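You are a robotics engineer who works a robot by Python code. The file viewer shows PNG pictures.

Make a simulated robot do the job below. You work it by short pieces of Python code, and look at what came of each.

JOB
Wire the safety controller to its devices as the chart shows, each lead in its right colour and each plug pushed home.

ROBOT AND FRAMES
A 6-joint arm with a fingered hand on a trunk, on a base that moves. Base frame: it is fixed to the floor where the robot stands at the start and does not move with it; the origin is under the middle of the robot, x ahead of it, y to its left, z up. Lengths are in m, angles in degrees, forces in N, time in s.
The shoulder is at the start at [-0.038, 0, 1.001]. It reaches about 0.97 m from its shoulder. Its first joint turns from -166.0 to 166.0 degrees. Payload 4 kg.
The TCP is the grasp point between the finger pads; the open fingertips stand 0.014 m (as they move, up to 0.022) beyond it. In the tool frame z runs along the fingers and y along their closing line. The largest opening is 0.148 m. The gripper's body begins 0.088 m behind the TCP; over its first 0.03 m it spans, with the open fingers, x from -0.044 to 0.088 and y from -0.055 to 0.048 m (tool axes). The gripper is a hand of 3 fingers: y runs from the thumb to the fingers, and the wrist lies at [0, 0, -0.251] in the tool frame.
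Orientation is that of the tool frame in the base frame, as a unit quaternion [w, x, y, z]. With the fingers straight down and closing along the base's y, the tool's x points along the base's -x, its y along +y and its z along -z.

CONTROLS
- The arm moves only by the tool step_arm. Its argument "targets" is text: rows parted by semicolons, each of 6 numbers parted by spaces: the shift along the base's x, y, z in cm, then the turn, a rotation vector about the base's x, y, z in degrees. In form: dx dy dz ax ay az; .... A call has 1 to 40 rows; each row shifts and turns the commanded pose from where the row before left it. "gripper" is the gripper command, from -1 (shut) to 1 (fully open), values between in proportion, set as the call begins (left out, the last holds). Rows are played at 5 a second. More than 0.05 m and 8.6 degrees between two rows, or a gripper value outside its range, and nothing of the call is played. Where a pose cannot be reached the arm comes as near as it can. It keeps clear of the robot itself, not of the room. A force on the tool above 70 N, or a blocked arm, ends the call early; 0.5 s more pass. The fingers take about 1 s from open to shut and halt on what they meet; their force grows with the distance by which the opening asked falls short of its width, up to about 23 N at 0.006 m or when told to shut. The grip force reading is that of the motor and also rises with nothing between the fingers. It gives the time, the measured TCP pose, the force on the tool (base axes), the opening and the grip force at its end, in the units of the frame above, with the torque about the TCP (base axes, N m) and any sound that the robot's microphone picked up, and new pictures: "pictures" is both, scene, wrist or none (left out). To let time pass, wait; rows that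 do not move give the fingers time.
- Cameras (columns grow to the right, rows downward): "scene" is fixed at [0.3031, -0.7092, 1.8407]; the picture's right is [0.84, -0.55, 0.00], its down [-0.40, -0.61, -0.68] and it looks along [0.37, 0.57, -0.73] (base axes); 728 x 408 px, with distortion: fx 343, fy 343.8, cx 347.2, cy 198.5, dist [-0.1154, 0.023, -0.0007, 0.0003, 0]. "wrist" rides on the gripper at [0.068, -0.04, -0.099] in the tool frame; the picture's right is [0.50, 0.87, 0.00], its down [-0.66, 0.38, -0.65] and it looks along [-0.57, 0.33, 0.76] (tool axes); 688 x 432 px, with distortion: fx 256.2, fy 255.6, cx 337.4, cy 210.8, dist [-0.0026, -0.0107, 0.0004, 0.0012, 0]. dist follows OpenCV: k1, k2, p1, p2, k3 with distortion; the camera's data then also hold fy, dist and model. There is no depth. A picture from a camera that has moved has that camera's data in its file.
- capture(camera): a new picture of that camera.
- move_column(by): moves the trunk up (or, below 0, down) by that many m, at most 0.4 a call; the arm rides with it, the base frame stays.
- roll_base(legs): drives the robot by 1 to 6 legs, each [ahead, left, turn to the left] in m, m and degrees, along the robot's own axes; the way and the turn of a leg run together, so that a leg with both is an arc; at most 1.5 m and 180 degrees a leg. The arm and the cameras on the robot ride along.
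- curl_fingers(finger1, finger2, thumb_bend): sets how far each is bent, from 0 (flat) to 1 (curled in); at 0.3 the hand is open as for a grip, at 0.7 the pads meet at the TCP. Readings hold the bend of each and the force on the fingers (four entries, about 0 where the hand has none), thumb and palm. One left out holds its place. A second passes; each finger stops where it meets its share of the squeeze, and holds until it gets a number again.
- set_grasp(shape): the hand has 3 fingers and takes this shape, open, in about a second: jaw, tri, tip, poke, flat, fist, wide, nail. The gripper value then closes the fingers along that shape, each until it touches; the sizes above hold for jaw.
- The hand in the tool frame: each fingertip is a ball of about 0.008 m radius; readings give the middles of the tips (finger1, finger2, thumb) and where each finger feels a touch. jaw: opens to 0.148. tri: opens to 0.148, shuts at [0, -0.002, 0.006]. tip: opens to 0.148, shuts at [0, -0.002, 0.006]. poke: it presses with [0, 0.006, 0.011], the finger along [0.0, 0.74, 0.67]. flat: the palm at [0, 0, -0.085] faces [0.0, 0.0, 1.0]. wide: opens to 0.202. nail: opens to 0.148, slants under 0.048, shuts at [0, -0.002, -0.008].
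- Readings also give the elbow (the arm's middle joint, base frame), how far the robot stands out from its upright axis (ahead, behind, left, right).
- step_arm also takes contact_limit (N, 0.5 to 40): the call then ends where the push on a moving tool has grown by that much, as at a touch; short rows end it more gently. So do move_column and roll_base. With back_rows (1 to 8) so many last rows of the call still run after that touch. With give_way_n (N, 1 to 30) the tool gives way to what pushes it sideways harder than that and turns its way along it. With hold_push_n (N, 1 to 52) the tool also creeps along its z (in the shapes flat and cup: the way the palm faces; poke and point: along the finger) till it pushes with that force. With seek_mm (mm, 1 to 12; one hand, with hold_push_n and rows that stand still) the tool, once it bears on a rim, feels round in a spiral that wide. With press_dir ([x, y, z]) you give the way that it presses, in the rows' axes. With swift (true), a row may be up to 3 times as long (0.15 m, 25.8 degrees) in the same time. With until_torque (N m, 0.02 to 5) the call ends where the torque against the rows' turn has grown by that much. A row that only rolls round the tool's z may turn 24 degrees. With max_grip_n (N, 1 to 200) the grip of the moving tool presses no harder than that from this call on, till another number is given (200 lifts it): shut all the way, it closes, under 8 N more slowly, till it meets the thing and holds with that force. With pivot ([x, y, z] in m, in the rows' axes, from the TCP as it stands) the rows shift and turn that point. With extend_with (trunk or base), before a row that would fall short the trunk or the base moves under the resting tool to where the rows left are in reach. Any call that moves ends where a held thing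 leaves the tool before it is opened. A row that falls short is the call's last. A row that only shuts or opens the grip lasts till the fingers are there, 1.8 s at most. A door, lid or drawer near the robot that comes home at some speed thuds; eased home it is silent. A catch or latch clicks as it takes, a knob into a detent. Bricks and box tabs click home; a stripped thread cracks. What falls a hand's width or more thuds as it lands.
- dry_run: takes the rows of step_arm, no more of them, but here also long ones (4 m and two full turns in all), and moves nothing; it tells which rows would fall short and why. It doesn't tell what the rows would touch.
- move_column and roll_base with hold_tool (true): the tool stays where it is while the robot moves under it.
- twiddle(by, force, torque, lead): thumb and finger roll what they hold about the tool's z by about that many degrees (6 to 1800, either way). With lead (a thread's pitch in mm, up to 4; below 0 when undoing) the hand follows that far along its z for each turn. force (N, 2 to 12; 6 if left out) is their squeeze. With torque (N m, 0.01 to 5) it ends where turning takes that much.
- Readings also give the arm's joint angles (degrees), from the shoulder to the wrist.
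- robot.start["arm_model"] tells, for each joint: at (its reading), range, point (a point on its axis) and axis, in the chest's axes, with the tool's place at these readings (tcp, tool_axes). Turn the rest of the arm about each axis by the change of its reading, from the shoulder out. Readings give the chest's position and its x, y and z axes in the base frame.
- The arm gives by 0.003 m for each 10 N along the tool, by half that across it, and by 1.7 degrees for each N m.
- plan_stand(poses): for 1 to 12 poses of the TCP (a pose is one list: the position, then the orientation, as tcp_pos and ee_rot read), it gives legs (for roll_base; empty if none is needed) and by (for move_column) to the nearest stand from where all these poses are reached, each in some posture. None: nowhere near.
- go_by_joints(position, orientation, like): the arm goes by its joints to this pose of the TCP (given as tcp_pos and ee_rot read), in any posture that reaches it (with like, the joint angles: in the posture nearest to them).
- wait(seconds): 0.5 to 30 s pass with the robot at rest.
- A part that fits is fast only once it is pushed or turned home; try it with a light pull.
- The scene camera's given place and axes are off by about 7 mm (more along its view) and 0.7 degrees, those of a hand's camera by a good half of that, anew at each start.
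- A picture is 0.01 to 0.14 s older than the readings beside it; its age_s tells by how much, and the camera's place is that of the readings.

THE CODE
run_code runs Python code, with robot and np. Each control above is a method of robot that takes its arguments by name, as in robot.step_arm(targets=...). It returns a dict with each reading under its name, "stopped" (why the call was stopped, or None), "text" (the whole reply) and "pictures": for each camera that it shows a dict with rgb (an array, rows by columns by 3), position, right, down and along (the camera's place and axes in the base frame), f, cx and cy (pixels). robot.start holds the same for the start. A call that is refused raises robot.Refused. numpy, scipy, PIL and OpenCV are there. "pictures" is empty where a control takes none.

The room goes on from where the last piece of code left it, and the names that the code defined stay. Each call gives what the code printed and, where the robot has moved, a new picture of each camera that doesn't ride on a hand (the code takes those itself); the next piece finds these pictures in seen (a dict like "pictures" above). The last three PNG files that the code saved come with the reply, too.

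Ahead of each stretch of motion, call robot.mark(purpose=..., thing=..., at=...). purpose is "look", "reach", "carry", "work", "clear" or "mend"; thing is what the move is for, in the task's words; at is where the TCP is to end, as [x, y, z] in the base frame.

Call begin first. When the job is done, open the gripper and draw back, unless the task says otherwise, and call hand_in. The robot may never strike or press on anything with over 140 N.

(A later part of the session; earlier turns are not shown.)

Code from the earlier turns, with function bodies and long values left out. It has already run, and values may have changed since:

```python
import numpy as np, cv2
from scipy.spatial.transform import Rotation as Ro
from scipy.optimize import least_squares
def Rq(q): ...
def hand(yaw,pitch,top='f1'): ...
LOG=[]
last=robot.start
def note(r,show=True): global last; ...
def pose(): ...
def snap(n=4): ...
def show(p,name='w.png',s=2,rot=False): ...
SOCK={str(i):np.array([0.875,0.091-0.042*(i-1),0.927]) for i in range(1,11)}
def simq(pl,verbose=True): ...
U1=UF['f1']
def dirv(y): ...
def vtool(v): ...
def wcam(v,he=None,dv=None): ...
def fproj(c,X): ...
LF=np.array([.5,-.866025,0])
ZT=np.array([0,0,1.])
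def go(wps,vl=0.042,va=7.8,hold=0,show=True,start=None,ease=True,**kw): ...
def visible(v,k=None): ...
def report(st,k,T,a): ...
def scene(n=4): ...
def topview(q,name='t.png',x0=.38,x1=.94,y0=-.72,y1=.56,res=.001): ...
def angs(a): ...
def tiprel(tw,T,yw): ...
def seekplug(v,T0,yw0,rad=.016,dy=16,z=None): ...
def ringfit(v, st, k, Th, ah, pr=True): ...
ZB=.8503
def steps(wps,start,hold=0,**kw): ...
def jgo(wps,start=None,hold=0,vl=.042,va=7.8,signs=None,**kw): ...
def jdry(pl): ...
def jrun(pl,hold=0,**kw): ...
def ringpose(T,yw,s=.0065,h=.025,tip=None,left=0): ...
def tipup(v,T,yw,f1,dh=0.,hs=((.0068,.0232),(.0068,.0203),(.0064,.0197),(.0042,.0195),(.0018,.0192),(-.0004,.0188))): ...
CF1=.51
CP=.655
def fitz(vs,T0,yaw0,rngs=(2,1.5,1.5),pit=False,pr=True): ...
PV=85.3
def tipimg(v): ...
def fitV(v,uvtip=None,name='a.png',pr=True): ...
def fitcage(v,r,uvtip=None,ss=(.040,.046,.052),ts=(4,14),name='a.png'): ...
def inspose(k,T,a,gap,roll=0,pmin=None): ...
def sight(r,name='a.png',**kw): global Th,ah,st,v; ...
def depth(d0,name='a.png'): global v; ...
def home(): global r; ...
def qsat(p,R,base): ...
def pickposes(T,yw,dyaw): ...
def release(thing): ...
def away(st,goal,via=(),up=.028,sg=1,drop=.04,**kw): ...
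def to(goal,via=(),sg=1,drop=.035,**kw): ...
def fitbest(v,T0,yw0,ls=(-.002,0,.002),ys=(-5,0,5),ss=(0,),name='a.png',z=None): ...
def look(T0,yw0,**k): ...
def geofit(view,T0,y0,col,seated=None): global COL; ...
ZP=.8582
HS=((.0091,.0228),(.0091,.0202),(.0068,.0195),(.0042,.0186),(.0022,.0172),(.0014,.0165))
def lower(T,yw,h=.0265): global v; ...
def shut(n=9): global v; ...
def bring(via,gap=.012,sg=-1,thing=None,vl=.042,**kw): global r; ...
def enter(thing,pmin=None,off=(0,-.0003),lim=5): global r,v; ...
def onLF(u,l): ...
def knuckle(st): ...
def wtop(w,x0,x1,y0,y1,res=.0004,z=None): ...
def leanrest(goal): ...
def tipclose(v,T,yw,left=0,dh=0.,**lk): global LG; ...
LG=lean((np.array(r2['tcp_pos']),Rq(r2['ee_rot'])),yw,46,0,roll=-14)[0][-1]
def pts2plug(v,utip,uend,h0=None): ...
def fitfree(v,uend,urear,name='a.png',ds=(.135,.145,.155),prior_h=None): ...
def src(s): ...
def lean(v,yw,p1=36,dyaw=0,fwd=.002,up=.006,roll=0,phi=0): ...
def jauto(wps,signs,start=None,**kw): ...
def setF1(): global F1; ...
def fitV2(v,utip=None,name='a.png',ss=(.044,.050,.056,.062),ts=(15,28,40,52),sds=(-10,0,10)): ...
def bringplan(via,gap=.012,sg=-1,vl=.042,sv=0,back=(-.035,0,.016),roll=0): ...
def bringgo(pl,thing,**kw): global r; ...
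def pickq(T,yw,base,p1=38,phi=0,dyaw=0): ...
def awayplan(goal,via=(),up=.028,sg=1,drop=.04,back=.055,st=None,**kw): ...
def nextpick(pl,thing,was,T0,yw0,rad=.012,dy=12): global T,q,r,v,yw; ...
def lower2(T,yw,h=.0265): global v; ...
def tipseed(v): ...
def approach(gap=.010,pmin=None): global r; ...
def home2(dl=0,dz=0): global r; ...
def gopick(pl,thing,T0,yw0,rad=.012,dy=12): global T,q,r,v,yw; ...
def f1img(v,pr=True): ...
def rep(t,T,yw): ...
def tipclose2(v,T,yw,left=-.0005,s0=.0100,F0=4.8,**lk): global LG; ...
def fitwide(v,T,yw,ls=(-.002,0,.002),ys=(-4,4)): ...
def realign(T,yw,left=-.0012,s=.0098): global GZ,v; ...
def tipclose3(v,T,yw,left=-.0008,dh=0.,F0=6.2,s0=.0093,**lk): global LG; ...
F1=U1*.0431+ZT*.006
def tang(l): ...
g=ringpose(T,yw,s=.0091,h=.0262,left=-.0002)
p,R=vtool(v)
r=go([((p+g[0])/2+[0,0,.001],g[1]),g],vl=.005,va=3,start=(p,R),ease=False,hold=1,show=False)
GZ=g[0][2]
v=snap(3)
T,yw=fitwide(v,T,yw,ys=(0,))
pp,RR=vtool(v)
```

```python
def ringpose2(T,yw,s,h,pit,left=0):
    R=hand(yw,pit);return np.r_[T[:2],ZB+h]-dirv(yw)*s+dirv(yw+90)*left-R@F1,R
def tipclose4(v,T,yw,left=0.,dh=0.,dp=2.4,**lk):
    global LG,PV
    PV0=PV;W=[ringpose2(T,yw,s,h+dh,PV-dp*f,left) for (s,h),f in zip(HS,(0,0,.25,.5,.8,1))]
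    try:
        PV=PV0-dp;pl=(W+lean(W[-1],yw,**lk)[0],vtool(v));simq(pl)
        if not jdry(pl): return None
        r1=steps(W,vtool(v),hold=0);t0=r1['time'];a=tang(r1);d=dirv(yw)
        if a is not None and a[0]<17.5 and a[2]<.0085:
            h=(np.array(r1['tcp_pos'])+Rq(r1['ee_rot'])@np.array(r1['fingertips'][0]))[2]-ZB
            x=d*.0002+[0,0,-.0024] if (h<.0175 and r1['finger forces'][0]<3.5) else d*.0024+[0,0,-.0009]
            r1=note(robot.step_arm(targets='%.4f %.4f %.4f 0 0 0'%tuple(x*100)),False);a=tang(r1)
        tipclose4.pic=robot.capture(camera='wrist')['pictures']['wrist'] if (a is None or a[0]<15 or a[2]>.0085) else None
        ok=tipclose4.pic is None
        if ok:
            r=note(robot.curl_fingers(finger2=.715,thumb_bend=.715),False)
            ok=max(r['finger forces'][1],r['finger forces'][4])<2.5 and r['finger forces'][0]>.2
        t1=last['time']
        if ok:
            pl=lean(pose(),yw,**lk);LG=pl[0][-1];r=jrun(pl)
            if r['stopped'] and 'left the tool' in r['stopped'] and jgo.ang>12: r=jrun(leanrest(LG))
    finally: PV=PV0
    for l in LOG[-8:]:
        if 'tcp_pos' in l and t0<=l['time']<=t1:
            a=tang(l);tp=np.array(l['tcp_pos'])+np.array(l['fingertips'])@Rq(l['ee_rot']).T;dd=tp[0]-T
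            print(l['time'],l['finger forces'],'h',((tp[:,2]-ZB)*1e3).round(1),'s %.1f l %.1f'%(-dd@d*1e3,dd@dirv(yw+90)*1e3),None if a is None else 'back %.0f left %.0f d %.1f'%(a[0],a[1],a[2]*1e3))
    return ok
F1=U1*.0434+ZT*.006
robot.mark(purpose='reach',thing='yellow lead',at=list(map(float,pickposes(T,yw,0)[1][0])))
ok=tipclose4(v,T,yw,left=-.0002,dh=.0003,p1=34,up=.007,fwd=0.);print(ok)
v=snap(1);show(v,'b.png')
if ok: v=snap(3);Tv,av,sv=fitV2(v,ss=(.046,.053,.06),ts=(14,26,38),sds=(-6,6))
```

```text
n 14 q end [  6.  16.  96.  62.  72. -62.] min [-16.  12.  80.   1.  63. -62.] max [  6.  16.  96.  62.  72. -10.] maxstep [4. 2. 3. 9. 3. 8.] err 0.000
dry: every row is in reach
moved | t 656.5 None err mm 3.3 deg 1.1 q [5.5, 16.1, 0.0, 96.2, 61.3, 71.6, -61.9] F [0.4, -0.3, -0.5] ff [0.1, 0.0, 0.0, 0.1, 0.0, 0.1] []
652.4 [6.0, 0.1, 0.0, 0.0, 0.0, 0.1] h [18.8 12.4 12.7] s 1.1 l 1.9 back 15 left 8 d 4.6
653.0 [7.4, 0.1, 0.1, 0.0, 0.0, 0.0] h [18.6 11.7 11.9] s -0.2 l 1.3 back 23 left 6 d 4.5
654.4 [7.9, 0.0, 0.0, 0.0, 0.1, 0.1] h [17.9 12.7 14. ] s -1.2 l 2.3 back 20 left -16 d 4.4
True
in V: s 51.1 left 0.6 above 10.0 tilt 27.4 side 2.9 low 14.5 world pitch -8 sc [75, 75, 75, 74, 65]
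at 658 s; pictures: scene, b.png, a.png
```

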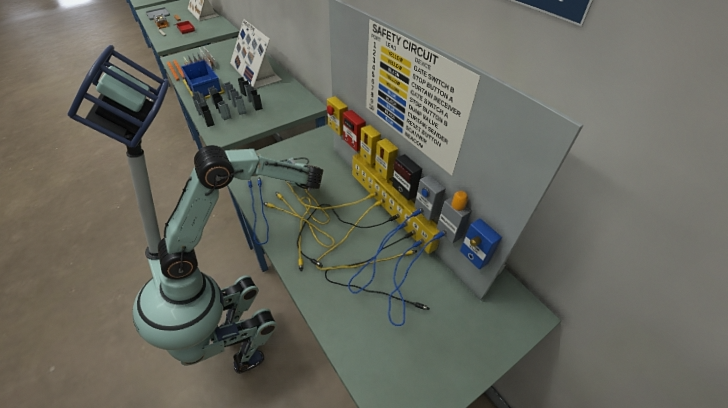

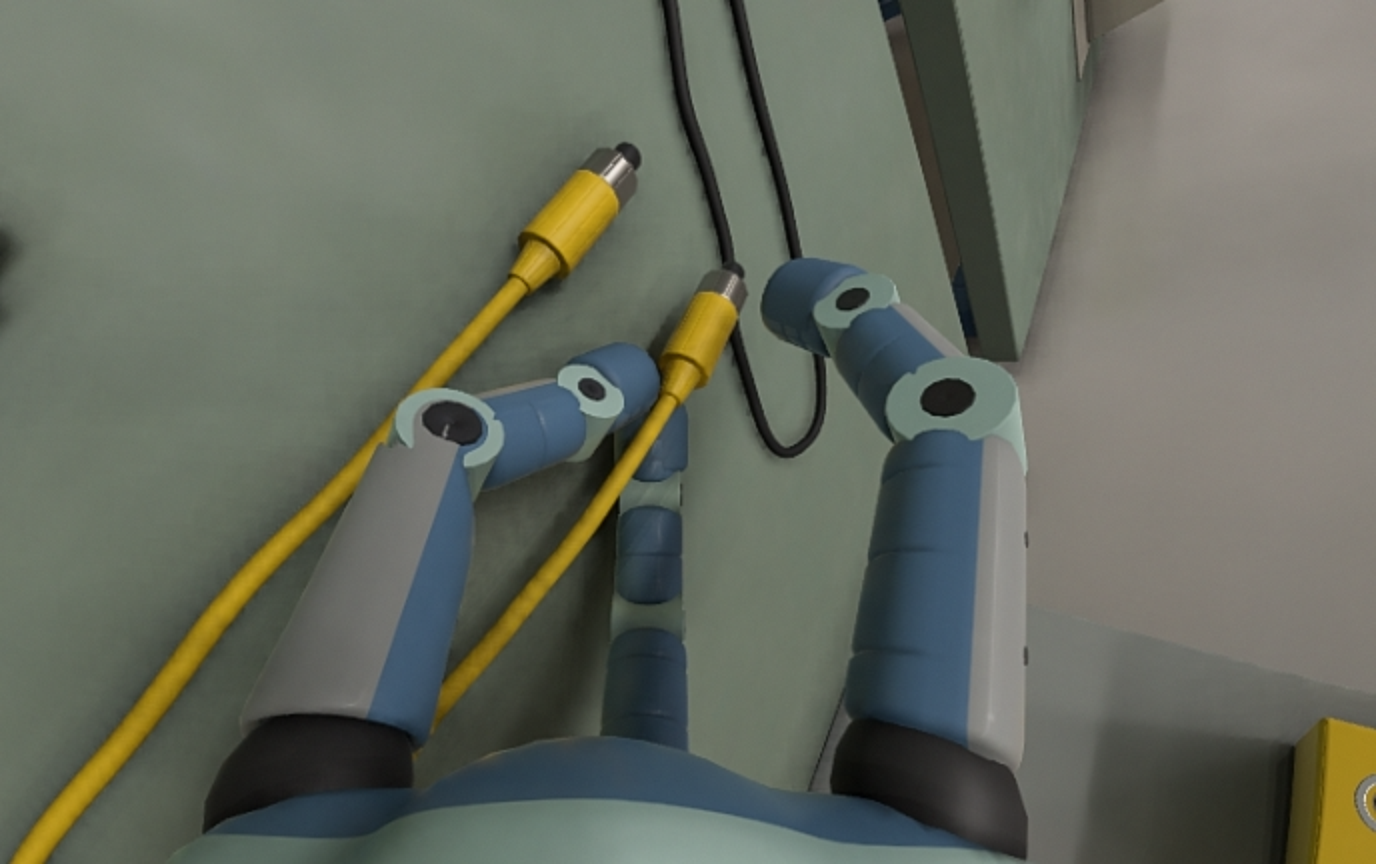

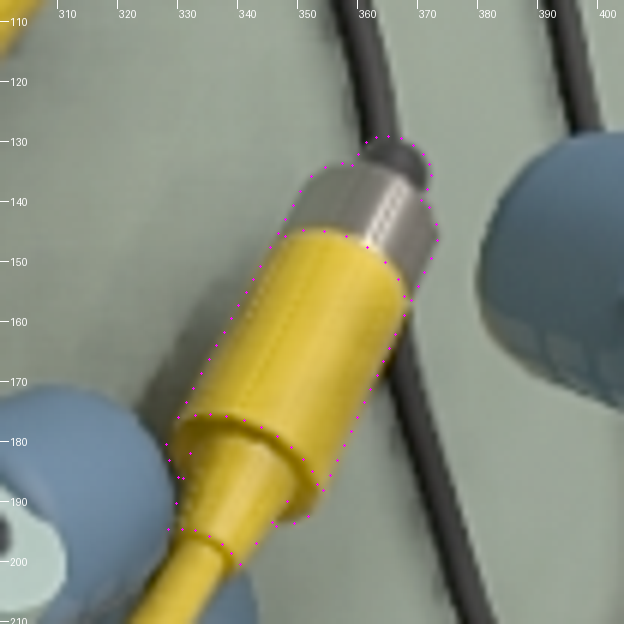

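```python
r=shut(12);Th,ah=fitcage(v,r);print(Th,angs(ah))
k='2';p,R=vtool(v)
pl=bringplan([list(p+[0.003,-.003,.04]),[.745,.24,.975],[.76,.13,.975]],gap=.014,vl=.034,back=(-.035,0,.025))
print([np.round(x[0],3).tolist() for x in pl[0]]);print('nose',[np.round(x[0]+x[1]@Th,3).tolist() for x in pl[0]])
```

```text
662.5 [12.9, 13.2, 0.1, 0.0, 0.0, 0.0] [[0.0137, 0.0087, 0.0066], [-0.0042, 0.0027, 0.0073], [0.0008, -0.0045, 0.0059]] [-0.4, -0.2, 1.5] 14.3
cage: tip [0.0145 0.0041 0.0536] tilt 9.6 side 3.6 s 46.9 off l -1.1 h -0.3 sc [(46, 47), (41, 46), (33, 45), (32, 47), (31, 47)]
[0.01454604 0.00414128 0.05362494] (np.float64(9.5718112424264), np.float64(3.6284990488424653))
rows 18 q end [  8.  10. 121.  -5. -45.  64.] J4 [60, 56, 52, 48, 44, 39, 35, 31, 26, 22, 20, 20, 18, 12, 5, -1, -5, -5] J5 [69, 63, 57, 51, 45, 39, 32, 26, 19, 12, 4, -3, -12, -22, -32, -40, -47, -45] J6 range -59.0 64.0 pitch [37, 42, 46, 48, 49, 48, 47, 44, 41, 38, 34, 29, 25, 21, 16, 12, 9, 9]
max x [0.762, 0.759, 0.757, 0.756, 0.755, 0.754, 0.761, 0.767, 0.772, 0.775, 0.778, 0.782, 0.786, 0.791, 0.801, 0.815, 0.837, 0.852] 
lowest mm [15, 32, 48, 61, 73, 85, 97, 105, 105, 102, 99, 95, 86, 70, 53, 39, 28, 27]
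[[0.71, 0.307, 0.882], [0.712, 0.305, 0.9], [0.715, 0.3, 0.915], [0.721, 0.289, 0.928], [0.727, 0.277, 0.94], [0.733, 0.264, 0.952], [0.739, 0.251, 0.964], [0.745, 0.235, 0.972], [0.748, 0.216, 0.975], [0.751, 0.194, 0.975], [0.754, 0.172, 0.975], [0.758, 0.149, 0.974], [0.762, 0.125, 0.968], [0.768, 0.102, 0.955], [0.779, 0.083, 0.938], [0.795, 0.075, 0.923], [0.817, 0.074, 0.911], [0.832, 0.074, 0.91]]
nose [[0.713, 0.359, 0.861], [0.719, 0.354, 0.874], [0.728, 0.346, 0.886], [0.738, 0.332, 0.897], [0.75, 0.316, 0.908], [0.762, 0.299, 0.92], [0.774, 0.282, 0.933], [0.784, 0.262, 0.943], [0.792, 0.238, 0.948], [0.798, 0.212, 0.951], [0.804, 0.185, 0.955], [0.81, 0.158, 0.958], [0.816, 0.13, 0.956], [0.823, 0.102, 0.947], [0.834, 0.082, 0.936], [0.85, 0.074, 0.925], [0.872, 0.074, 0.917], [0.887, 0.074, 0.916]]
at 665 s; pictures: scene, b.png, a.png
```

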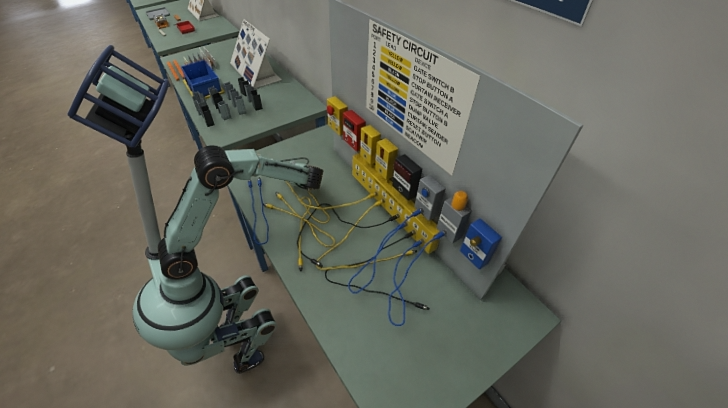

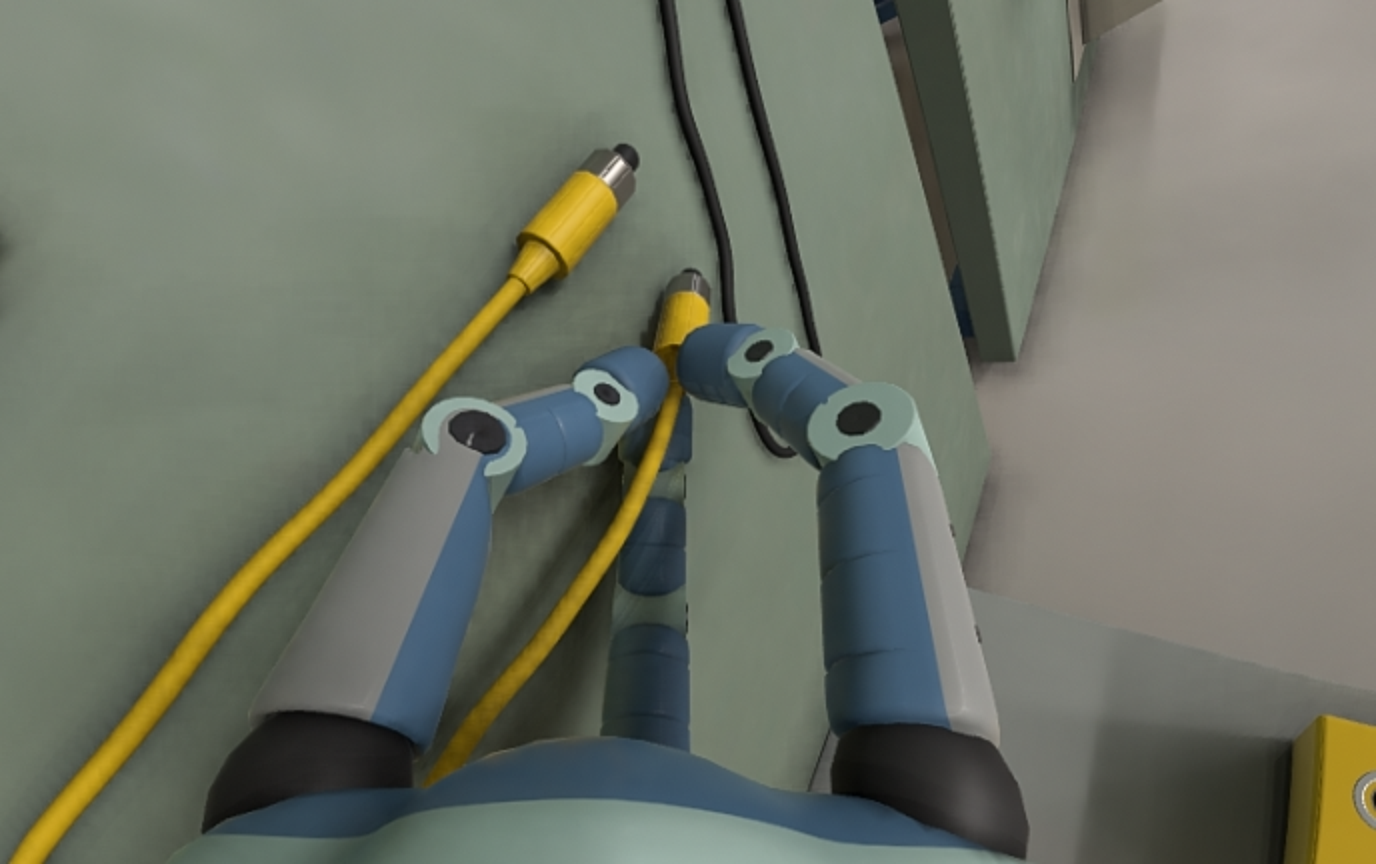

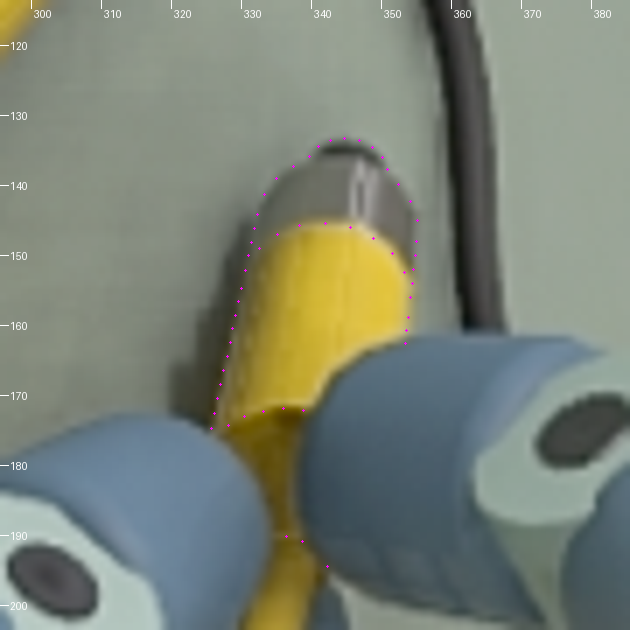

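```python
e=bringgo(pl,'yellow lead to port 2');print(last['fingertips'])
```

```text
moved | t 669.4 None err mm 1.7 deg 0.3 q [8.3, 9.6, 0.0, 121.3, -5.3, -45.1, 64.4] F [-0.1, -0.7, -0.3] ff [10.0, 0.0, 0.0, 0.0, 0.0, 0.0] []
tip tool [0.0105 0.001  0.0548] uv [337.6 140.4] tilt 3.0 side 4.5 s 0.0474 pinch-axis l -0.7 h -1.0 sc 46.5 54 bias [-0.08]
holes ['1', '2', '3', 'sender', 'receiver'] shift [-0.7 -0.1 -0.4] [ 0.28 -0.12 -0.01] maxres 16.9
nose rel. hole: in -16.0 left -0.3 up -4.9 mm; axis left 0.8 up -6.8 deg
ring shift mm [-0.02  0.04  0.04] pts [48, 47] score 263
nose rel. hole: in -16.0 left -0.3 up -5.0 mm; axis left 0.8 up -6.8 deg
[[0.013, 0.0057, 0.0066], [-0.0043, 0.0041, 0.0071], [0.0004, -0.003, 0.0064]]
at 670 s; pictures: scene, b.png, a.png
```

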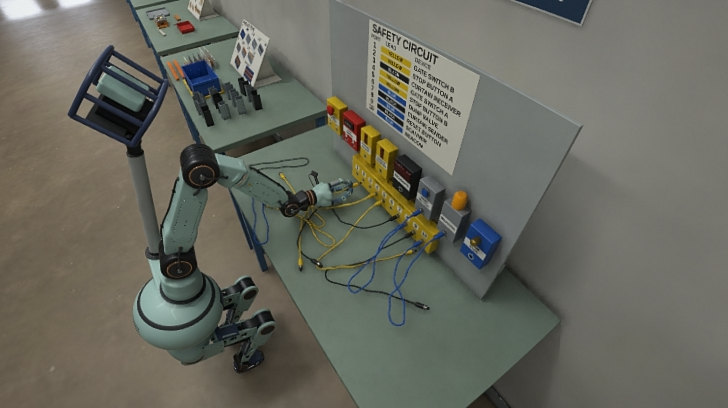

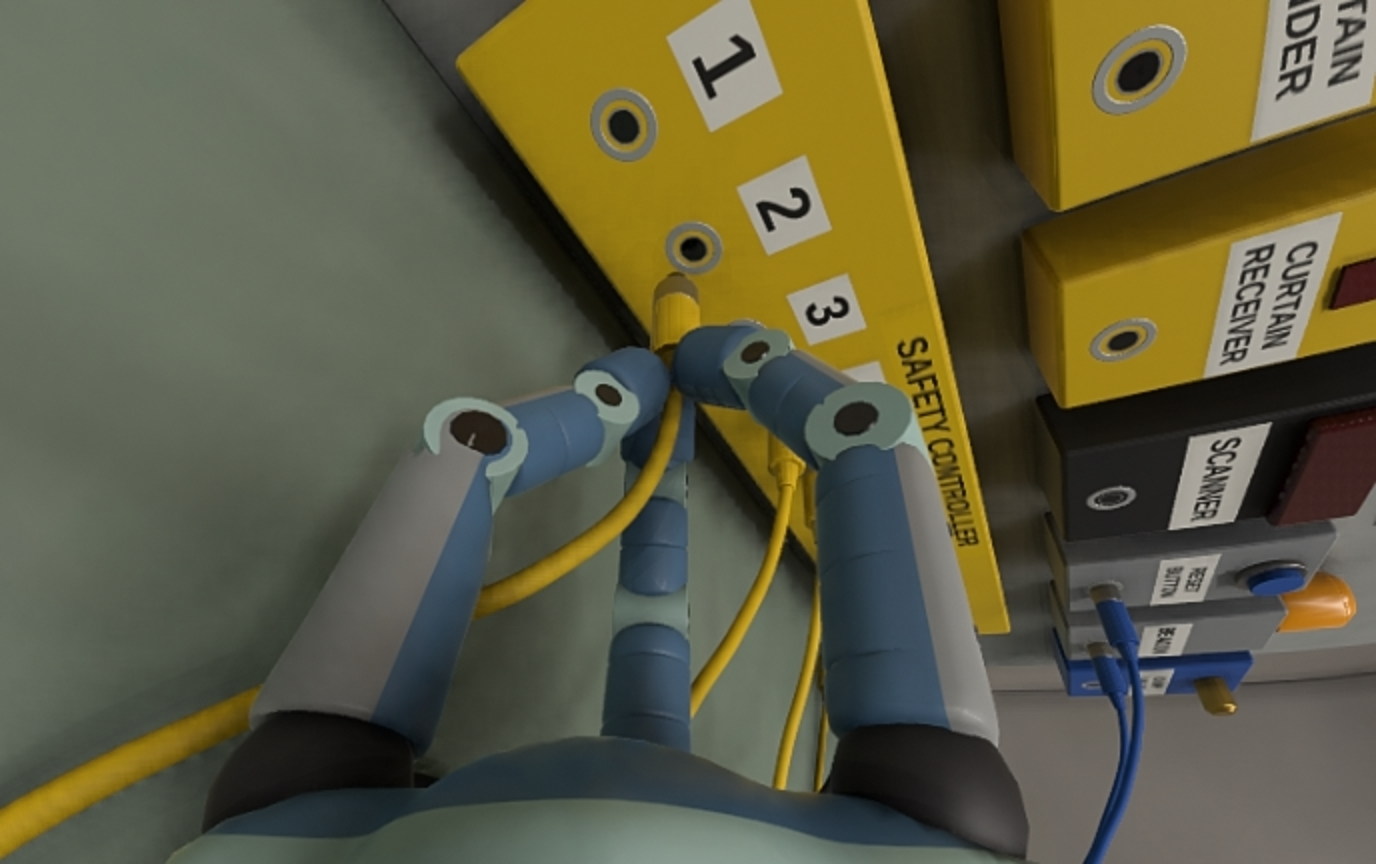

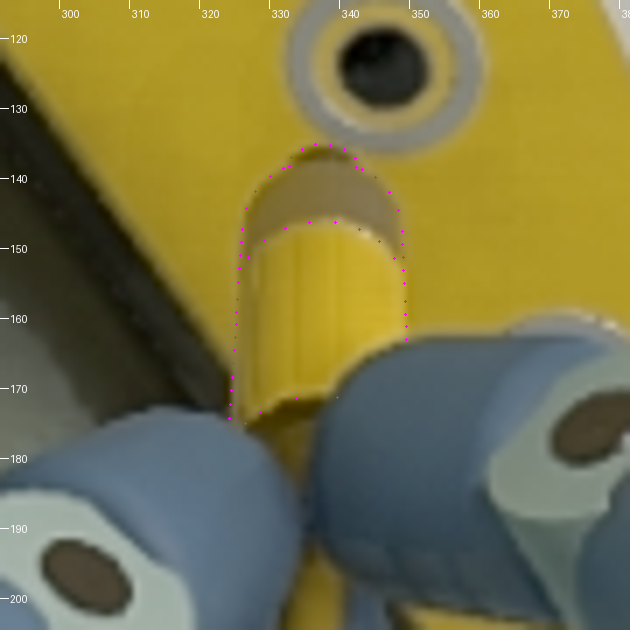

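```python
def localpose(v,k=None,skip=(),pr=True):
    ob=[o for o in visible(v) if o[0] not in skip];pp,RR=vtool(v)
    while True:
        if not ob: print('no holes');return pp,RR
        def f(x):
            c=wcam(v,dv=x);return np.r_[np.concatenate([(fproj(c,SOCK[kk])[0]-u)/(.15 if kk==k else .4) for kk,u in ob]),x[:3]/.001,x[3:]/.0015]
        s=least_squares(f,np.zeros(6),x_scale=1e-3,loss='soft_l1',f_scale=2);x=s.x;e=np.linalg.norm(s.fun[:-6].reshape(-1,2),axis=1)
        if e.max()>5.5 and len(ob)>2 and ob[e.argmax()][0]!=k: ob.pop(e.argmax());continue
        break
    if pr: print('holes',[o[0] for o in ob],'shift',(x[:3]*1e3).round(1),np.degrees(x[3:]).round(2),'maxres %.1f'%np.abs(s.fun).max())
    return pp+x[:3],Ro.from_rotvec(x[3:]).as_matrix()@RR
st=localpose(v,k);st=ringfit(v,st,k,Th,ah);report(st,k,Th,ah)
e=approach(.0075,7.5)
```

```text
holes ['1', '2', 'sender', 'receiver'] shift [-0.8 -0.2 -0.3] [ 0.27 -0.09 -0.02] maxres 3.1
ring shift mm [-0.09  0.04  0.06] pts [48, 48] score 265
nose rel. hole: in -16.1 left -0.2 up -4.9 mm; axis left 0.8 up -6.8 deg
approach | t 673.3 stop False F [-0.6, 0.0, 0.1] ff [10.1, 0.0, 0.2, 0.0, 0.1, 0.0] []
[[0.013, 0.0057, 0.0066], [-0.0043, 0.0041, 0.0071], [0.0004, -0.003, 0.0064]]
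tip tool [0.0102 0.0011 0.0557] uv [337.5 140.1] tilt 2.9 side 5.0 s 0.0483 pinch-axis l 0.0 h -0.9 sc 40.2 49 bias [-0.09]
holes ['1', 'sender', 'receiver'] shift [-2.4 -0.4  0.4] [ 0.1  -0.06 -0.02] maxres 2.4
nose rel. hole: in -6.3 left 0.7 up -0.5 mm; axis left 1.0 up -4.4 deg
ring shift mm [-0.28 -0.08  0.1 ] pts [29, 34] score 175
nose rel. hole: in -6.3 left 1.0 up -0.5 mm; axis left 1.0 up -4.4 deg
at 674 s; pictures: scene, b.png, a.png
```

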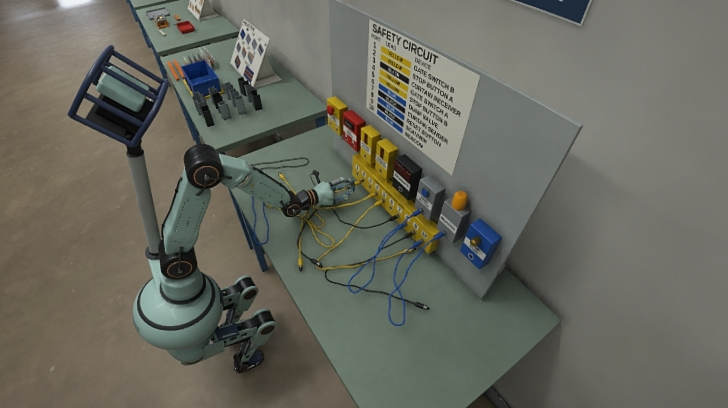

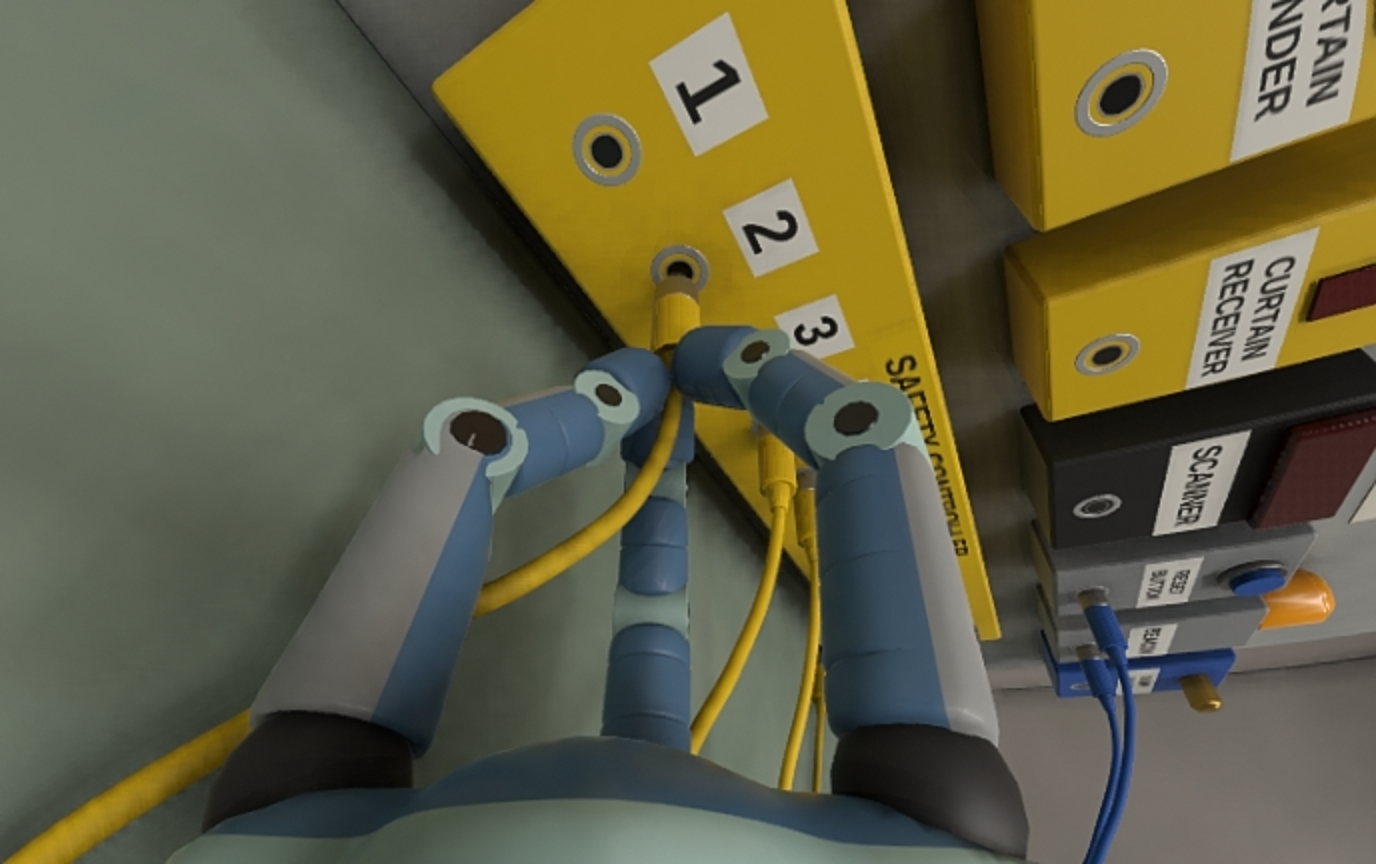

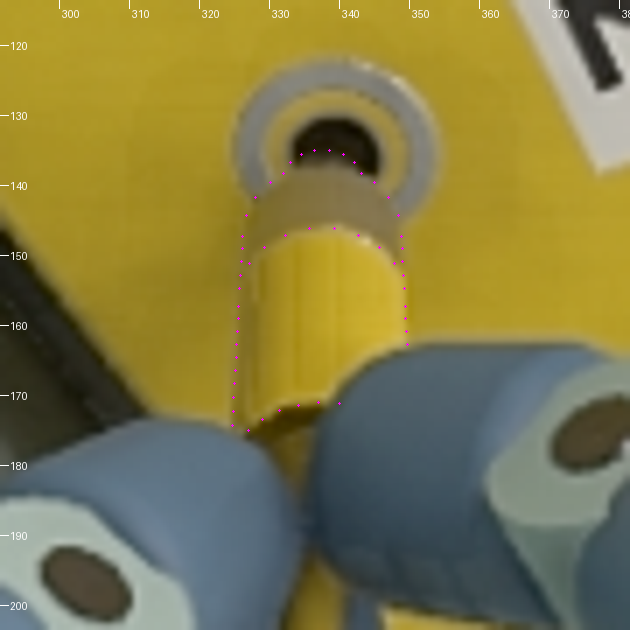

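```python
x_=enter('yellow plug into port 2',pmin=7.3,off=(0.0002,0),lim=6)
```

```text
push 1 | t 675.6 stop True F [-1.6, 0.5, 1.0] ff [11.3, 0.1, 0.0, 0.0, 0.1, 0.0] []
holes ['1', 'sender', 'receiver'] shift [-1.7 -0.8 -0.3] [ 0.12 -0.05 -0.01] maxres 2.0
nose rel. hole: in 0.8 left -0.4 up -0.2 mm; axis left -0.4 up -4.2 deg
in socket: depth 3.6 left 0.0 up 0.1 mm, axis left 2.4 up -2.6, sc 34.2 n 42
   f1 s 53.1 left 2.5 up 8.7  to face 49.1
   f2 s 53.0 left -3.5 up -7.4  to face 49.5
   th s 52.5 left 5.0 up -6.9  to face 49.3
at 676 s; pictures: scene, a.png
```

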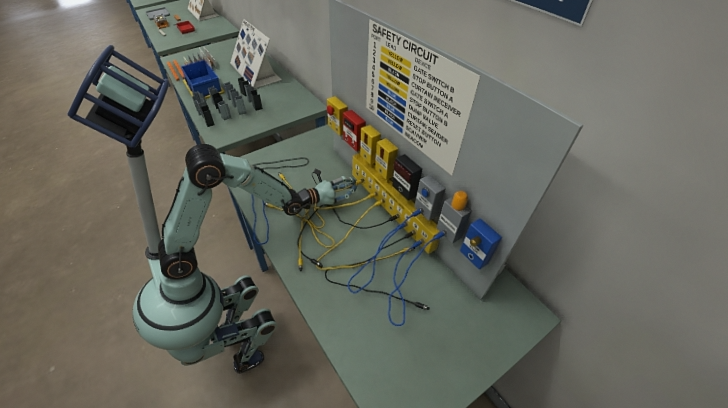

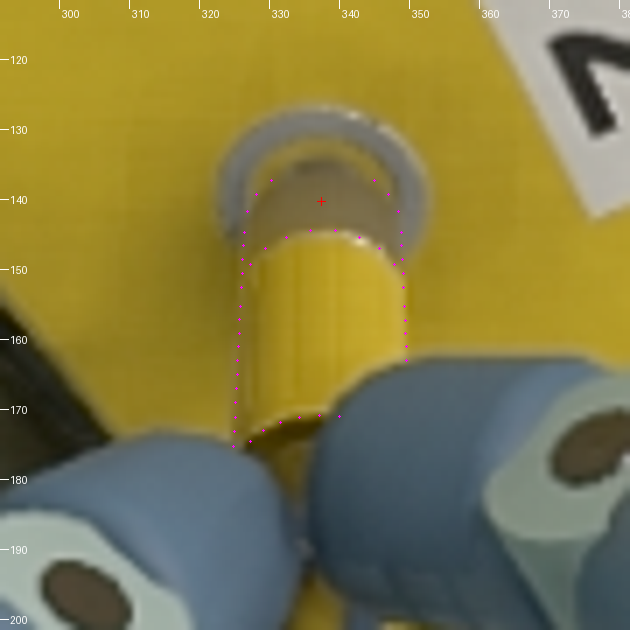

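```python
ok=home2(.0005,-.001)
if ok: release('yellow plug in port 2')
q=scene();topview(q,'t.png')
```

```text
push 2 | t 679.4 stop True F [-4.6, 1.2, 0.6] ff [13.8, 0.0, 0.0, 0.1, 0.1, 0.0] ['heard: snap']
pull -4.9 mm [4.9, 0.4, -0.6] [11.0, 0.1, 0.1, 0.0, 0.0, 0.1]
holes ['1', 'sender', 'receiver'] shift [-1.3  0.8  1. ] [ 0.14 -0.07 -0.01] maxres 2.2
nose rel. hole: in 5.5 left -0.1 up -1.7 mm; axis left -0.4 up -4.3 deg
in socket: depth 7.9 left 0.2 up 0.0 mm, axis left 1.8 up -2.4, sc 35.4 n 44
   f1 s 52.6 left 1.9 up 7.8  to face 44.4
   f2 s 52.6 left -4.2 up -8.4  to face 44.9
   th s 52.1 left 4.3 up -7.8  to face 44.7
HOLDS
opened [0.55, 0.65, 0.65] [-0.4, -0.4, 0.5] [0.0, 0.0, 0.0, 0.0, 0.1, 0.0]
at 681 s; pictures: scene, a.png, t.png
```

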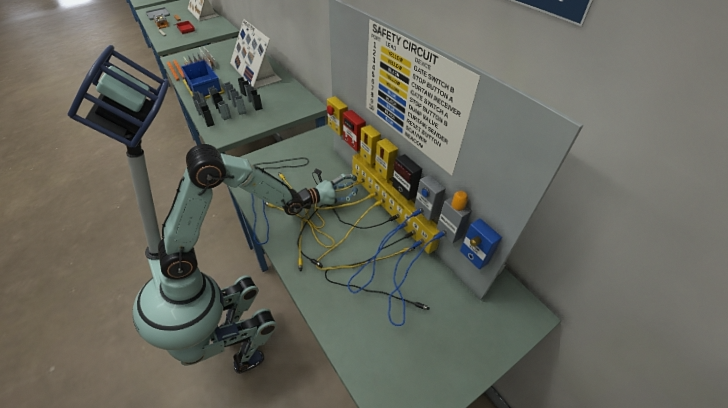

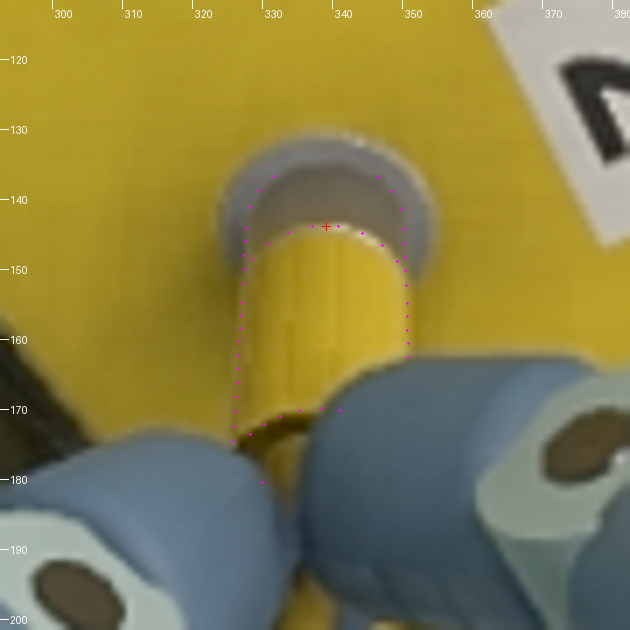

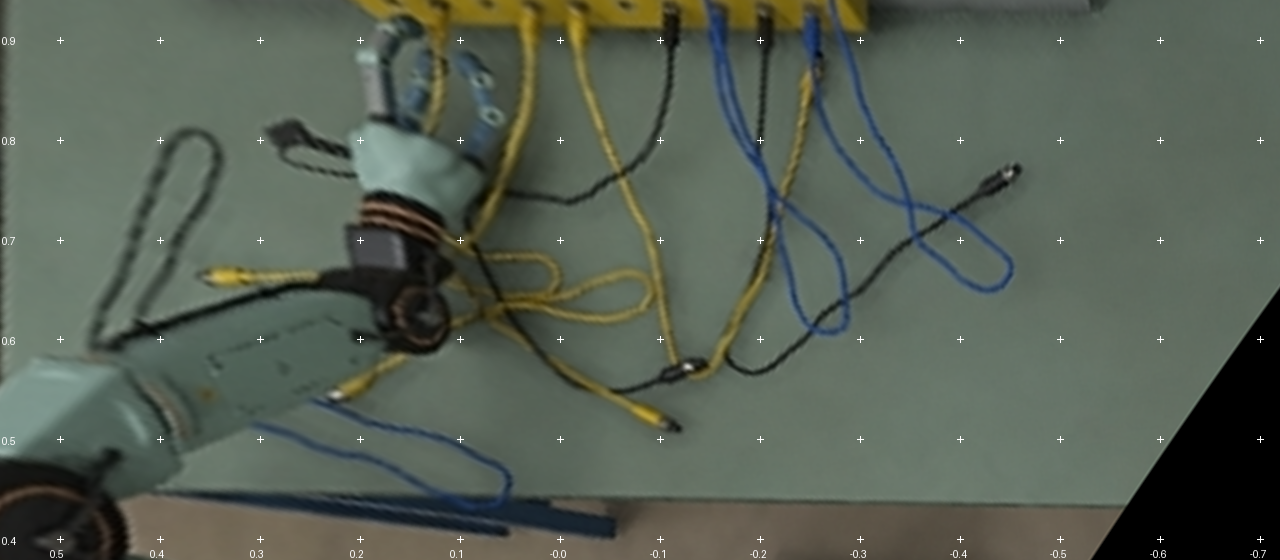

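```python
COL='yellow';T0=np.array([.619,.262,ZP]);yw0=91
goal=ringpose(T0,yw0,s=.009,h=.045)
pl=awayplan(goal,via=[[.72,.14,.995]],drop=.04)
def look(T0,yw0,**k):
    v=snap(3);T,yw=seekplug(v,np.r_[T0[0],T0[1],ZP],yw0,**k);T,yw=fitwide(v,T,yw,ls=(-.0015,.0015),ys=(-3,3));show(v,'b.png');return v,T,yw
if pl: gopick(pl,'yellow lead',T0,yw0,rad=.02,dy=16)
```

```text
rows 18 q end [ -6.  -2. 101.   3.  67. -26.] J4 [-1, 0, 0, 0, 1, 1, 1, 1, 1, 1, 2, 2, 2, 3, 3, 3, 3, 3] J5 [-45, -38, -29, -21, -13, -5, 3, 10, 17, 23, 30, 36, 42, 48, 54, 59, 65, 67] J6 range -26.0 61.0 pitch [7, 11, 15, 19, 23, 28, 32, 36, 41, 46, 51, 57, 62, 67, 73, 78, 84, 85]
max x [0.866, 0.85, 0.833, 0.816, 0.801, 0.785, 0.769, 0.753, 0.737, 0.722, 0.706, 0.689, 0.673, 0.668, 0.666, 0.67, 0.677, 0.68] 
lowest mm [45, 61, 71, 79, 88, 97, 106, 110, 106, 99, 91, 84, 78, 72, 64, 52, 37, 30]
[[0.844, 0.075, 0.931], [0.825, 0.075, 0.948], [0.804, 0.077, 0.958], [0.785, 0.085, 0.967], [0.767, 0.099, 0.974], [0.75, 0.114, 0.982], [0.733, 0.128, 0.989], [0.717, 0.141, 0.99], [0.702, 0.152, 0.985], [0.688, 0.162, 0.976], [0.673, 0.172, 0.968], [0.66, 0.182, 0.96], [0.646, 0.191, 0.953], [0.633, 0.2, 0.945], [0.624, 0.206, 0.936], [0.62, 0.209, 0.922], [0.62, 0.209, 0.906], [0.62, 0.209, 0.898]]
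moved | t 685.3 None err mm 1.8 deg 0.3 q [-6.1, -1.9, 0.0, 100.4, 3.5, 67.6, -26.3] F [-1.1, 0.7, 0.1] ff [0.0, 0.0, 0.0, 0.0, 0.0, 0.0] []
seek score 0.97 [0.6    0.256  0.8582] 95.0
plug tip [0.5984 0.2578] yaw 98.7 76 71 sc [67, 66, 66, 66, 66, 66]
plug tip [0.5984 0.2578] yaw 98.9 77 73 sc [66, 66, 66, 66, 43]
at 685 s; pictures: scene, a.png, b.png, t.png
```

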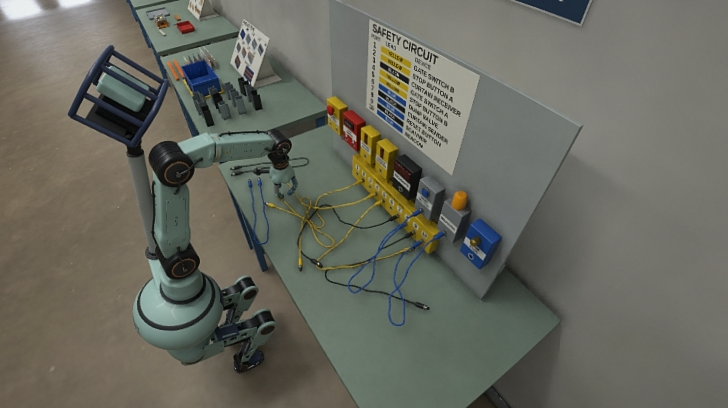

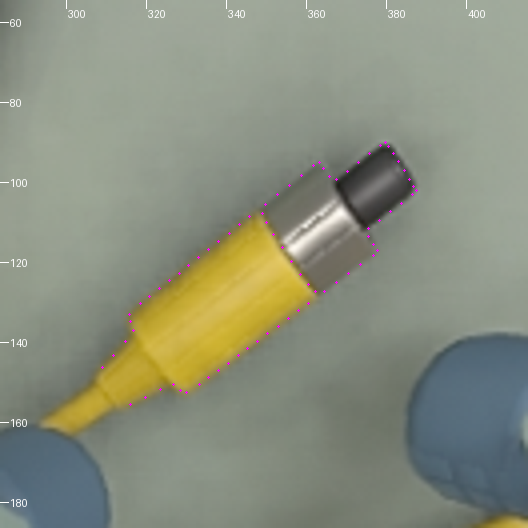

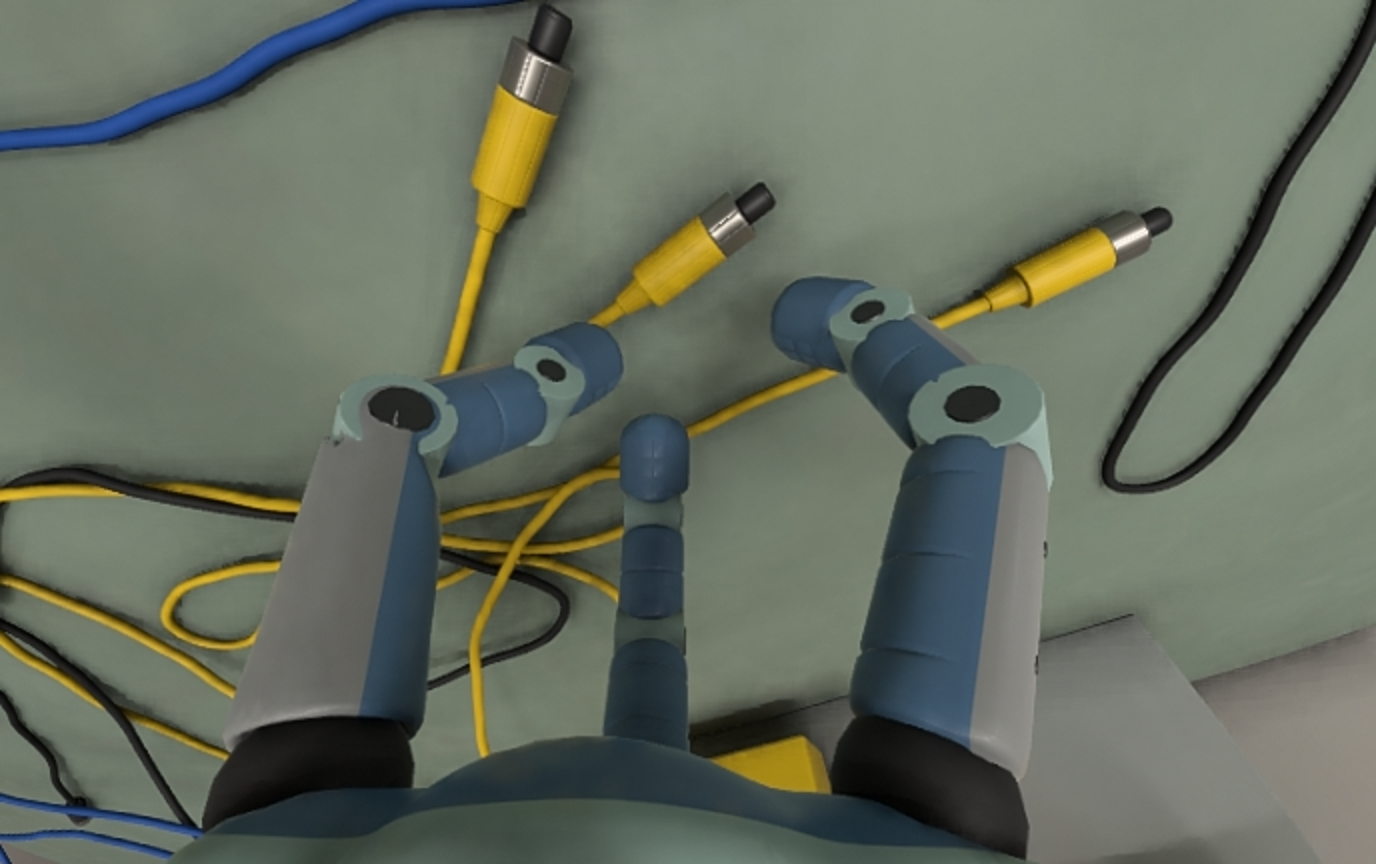

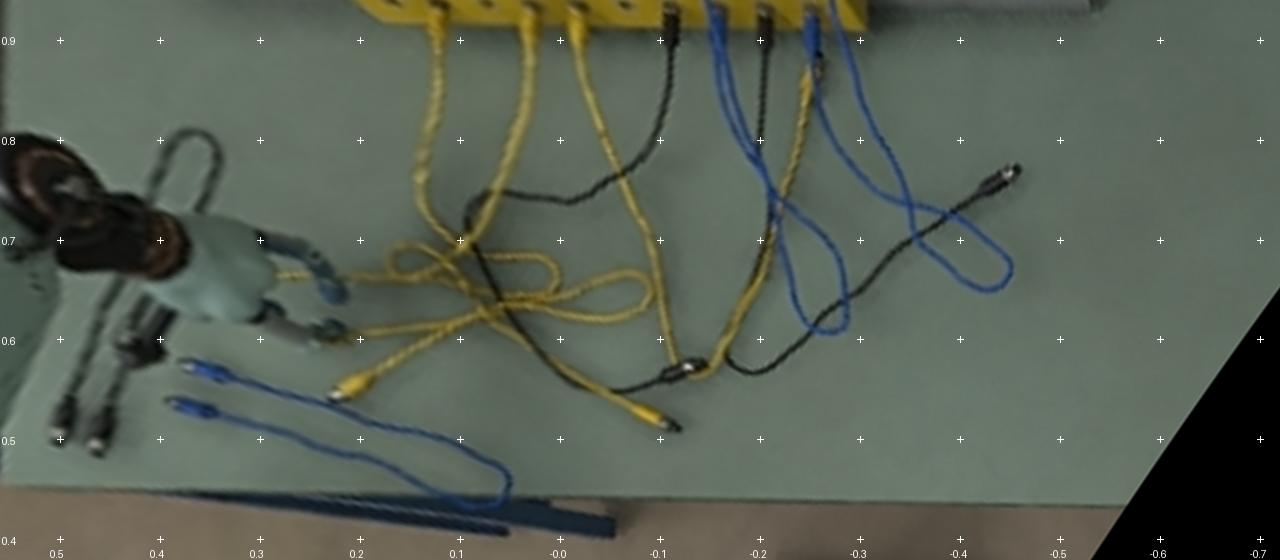

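```python
def lower3(T,yw,h=.0262):
    global v,GZ,DH,F1
    g=ringpose(T,yw,s=.0091,h=h);p,R=vtool(v);d=p-g[0];GZ=g[0][2]
    robot.mark(purpose='reach',thing='%s lead'%COL,at=list(map(float,g[0])))
    r=go([(g[0]+[d[0]*.25,d[1]*.25,min(.012,d[2]*.7)],g[1]),(g[0]+[0,0,.005],g[1]),g],vl=.012,va=4,start=(p,R),hold=1,show=False)
    v=snap(3);T,yw=fitwide(v,T,yw,ls=(-.001,.001),ys=(0,));pp,RR=vtool(v);tiprel(pp+v['tips']@RR.T,T,yw);Tz,_=fitz([v],T,yw);show(v,'b.png');ri,li=f1img(v)
    F1=U1*(.5*(ri-.0013)+.5*v['tips'][0]@U1)+ZT*.006
    o=pp[2]-GZ;DH=float(np.clip((o+(Tz[2]-ZP-.0015))/3,-.001,.0015));print('z offset %.1f fitz %.1f -> dh %.1f F1 %.1f'%(o*1e3,(Tz[2]-ZP)*1e3,DH*1e3,F1@U1*1e3));return T,yw
T,yw=lower3(T,yw)
```

```text
plug tip [0.5994 0.2585] yaw 99.1 62 58 sc [52, 52, 51, 51, 35, 34]
plug tip [0.5994 0.2585] yaw 99.1 62 58 sc [52, 52, 52, 51, 33]
f1 s 8.3 left 0.3 up 19.8
f2 s 59.7 left -14.8 up 15.1
th s 59.2 left 15.4 up 15.6
tip [0.5987 0.2585 0.8596] yaw 98.9 pitch 0.0 62 60 bias [0.04]
f1 from picture r 44.4 left 1.5 (reading 42.6 0.4) score 4.7
z offset 1.0 fitz 1.4 -> dh 0.3 F1 42.9
at 687 s; pictures: scene, a.png, b.png
```

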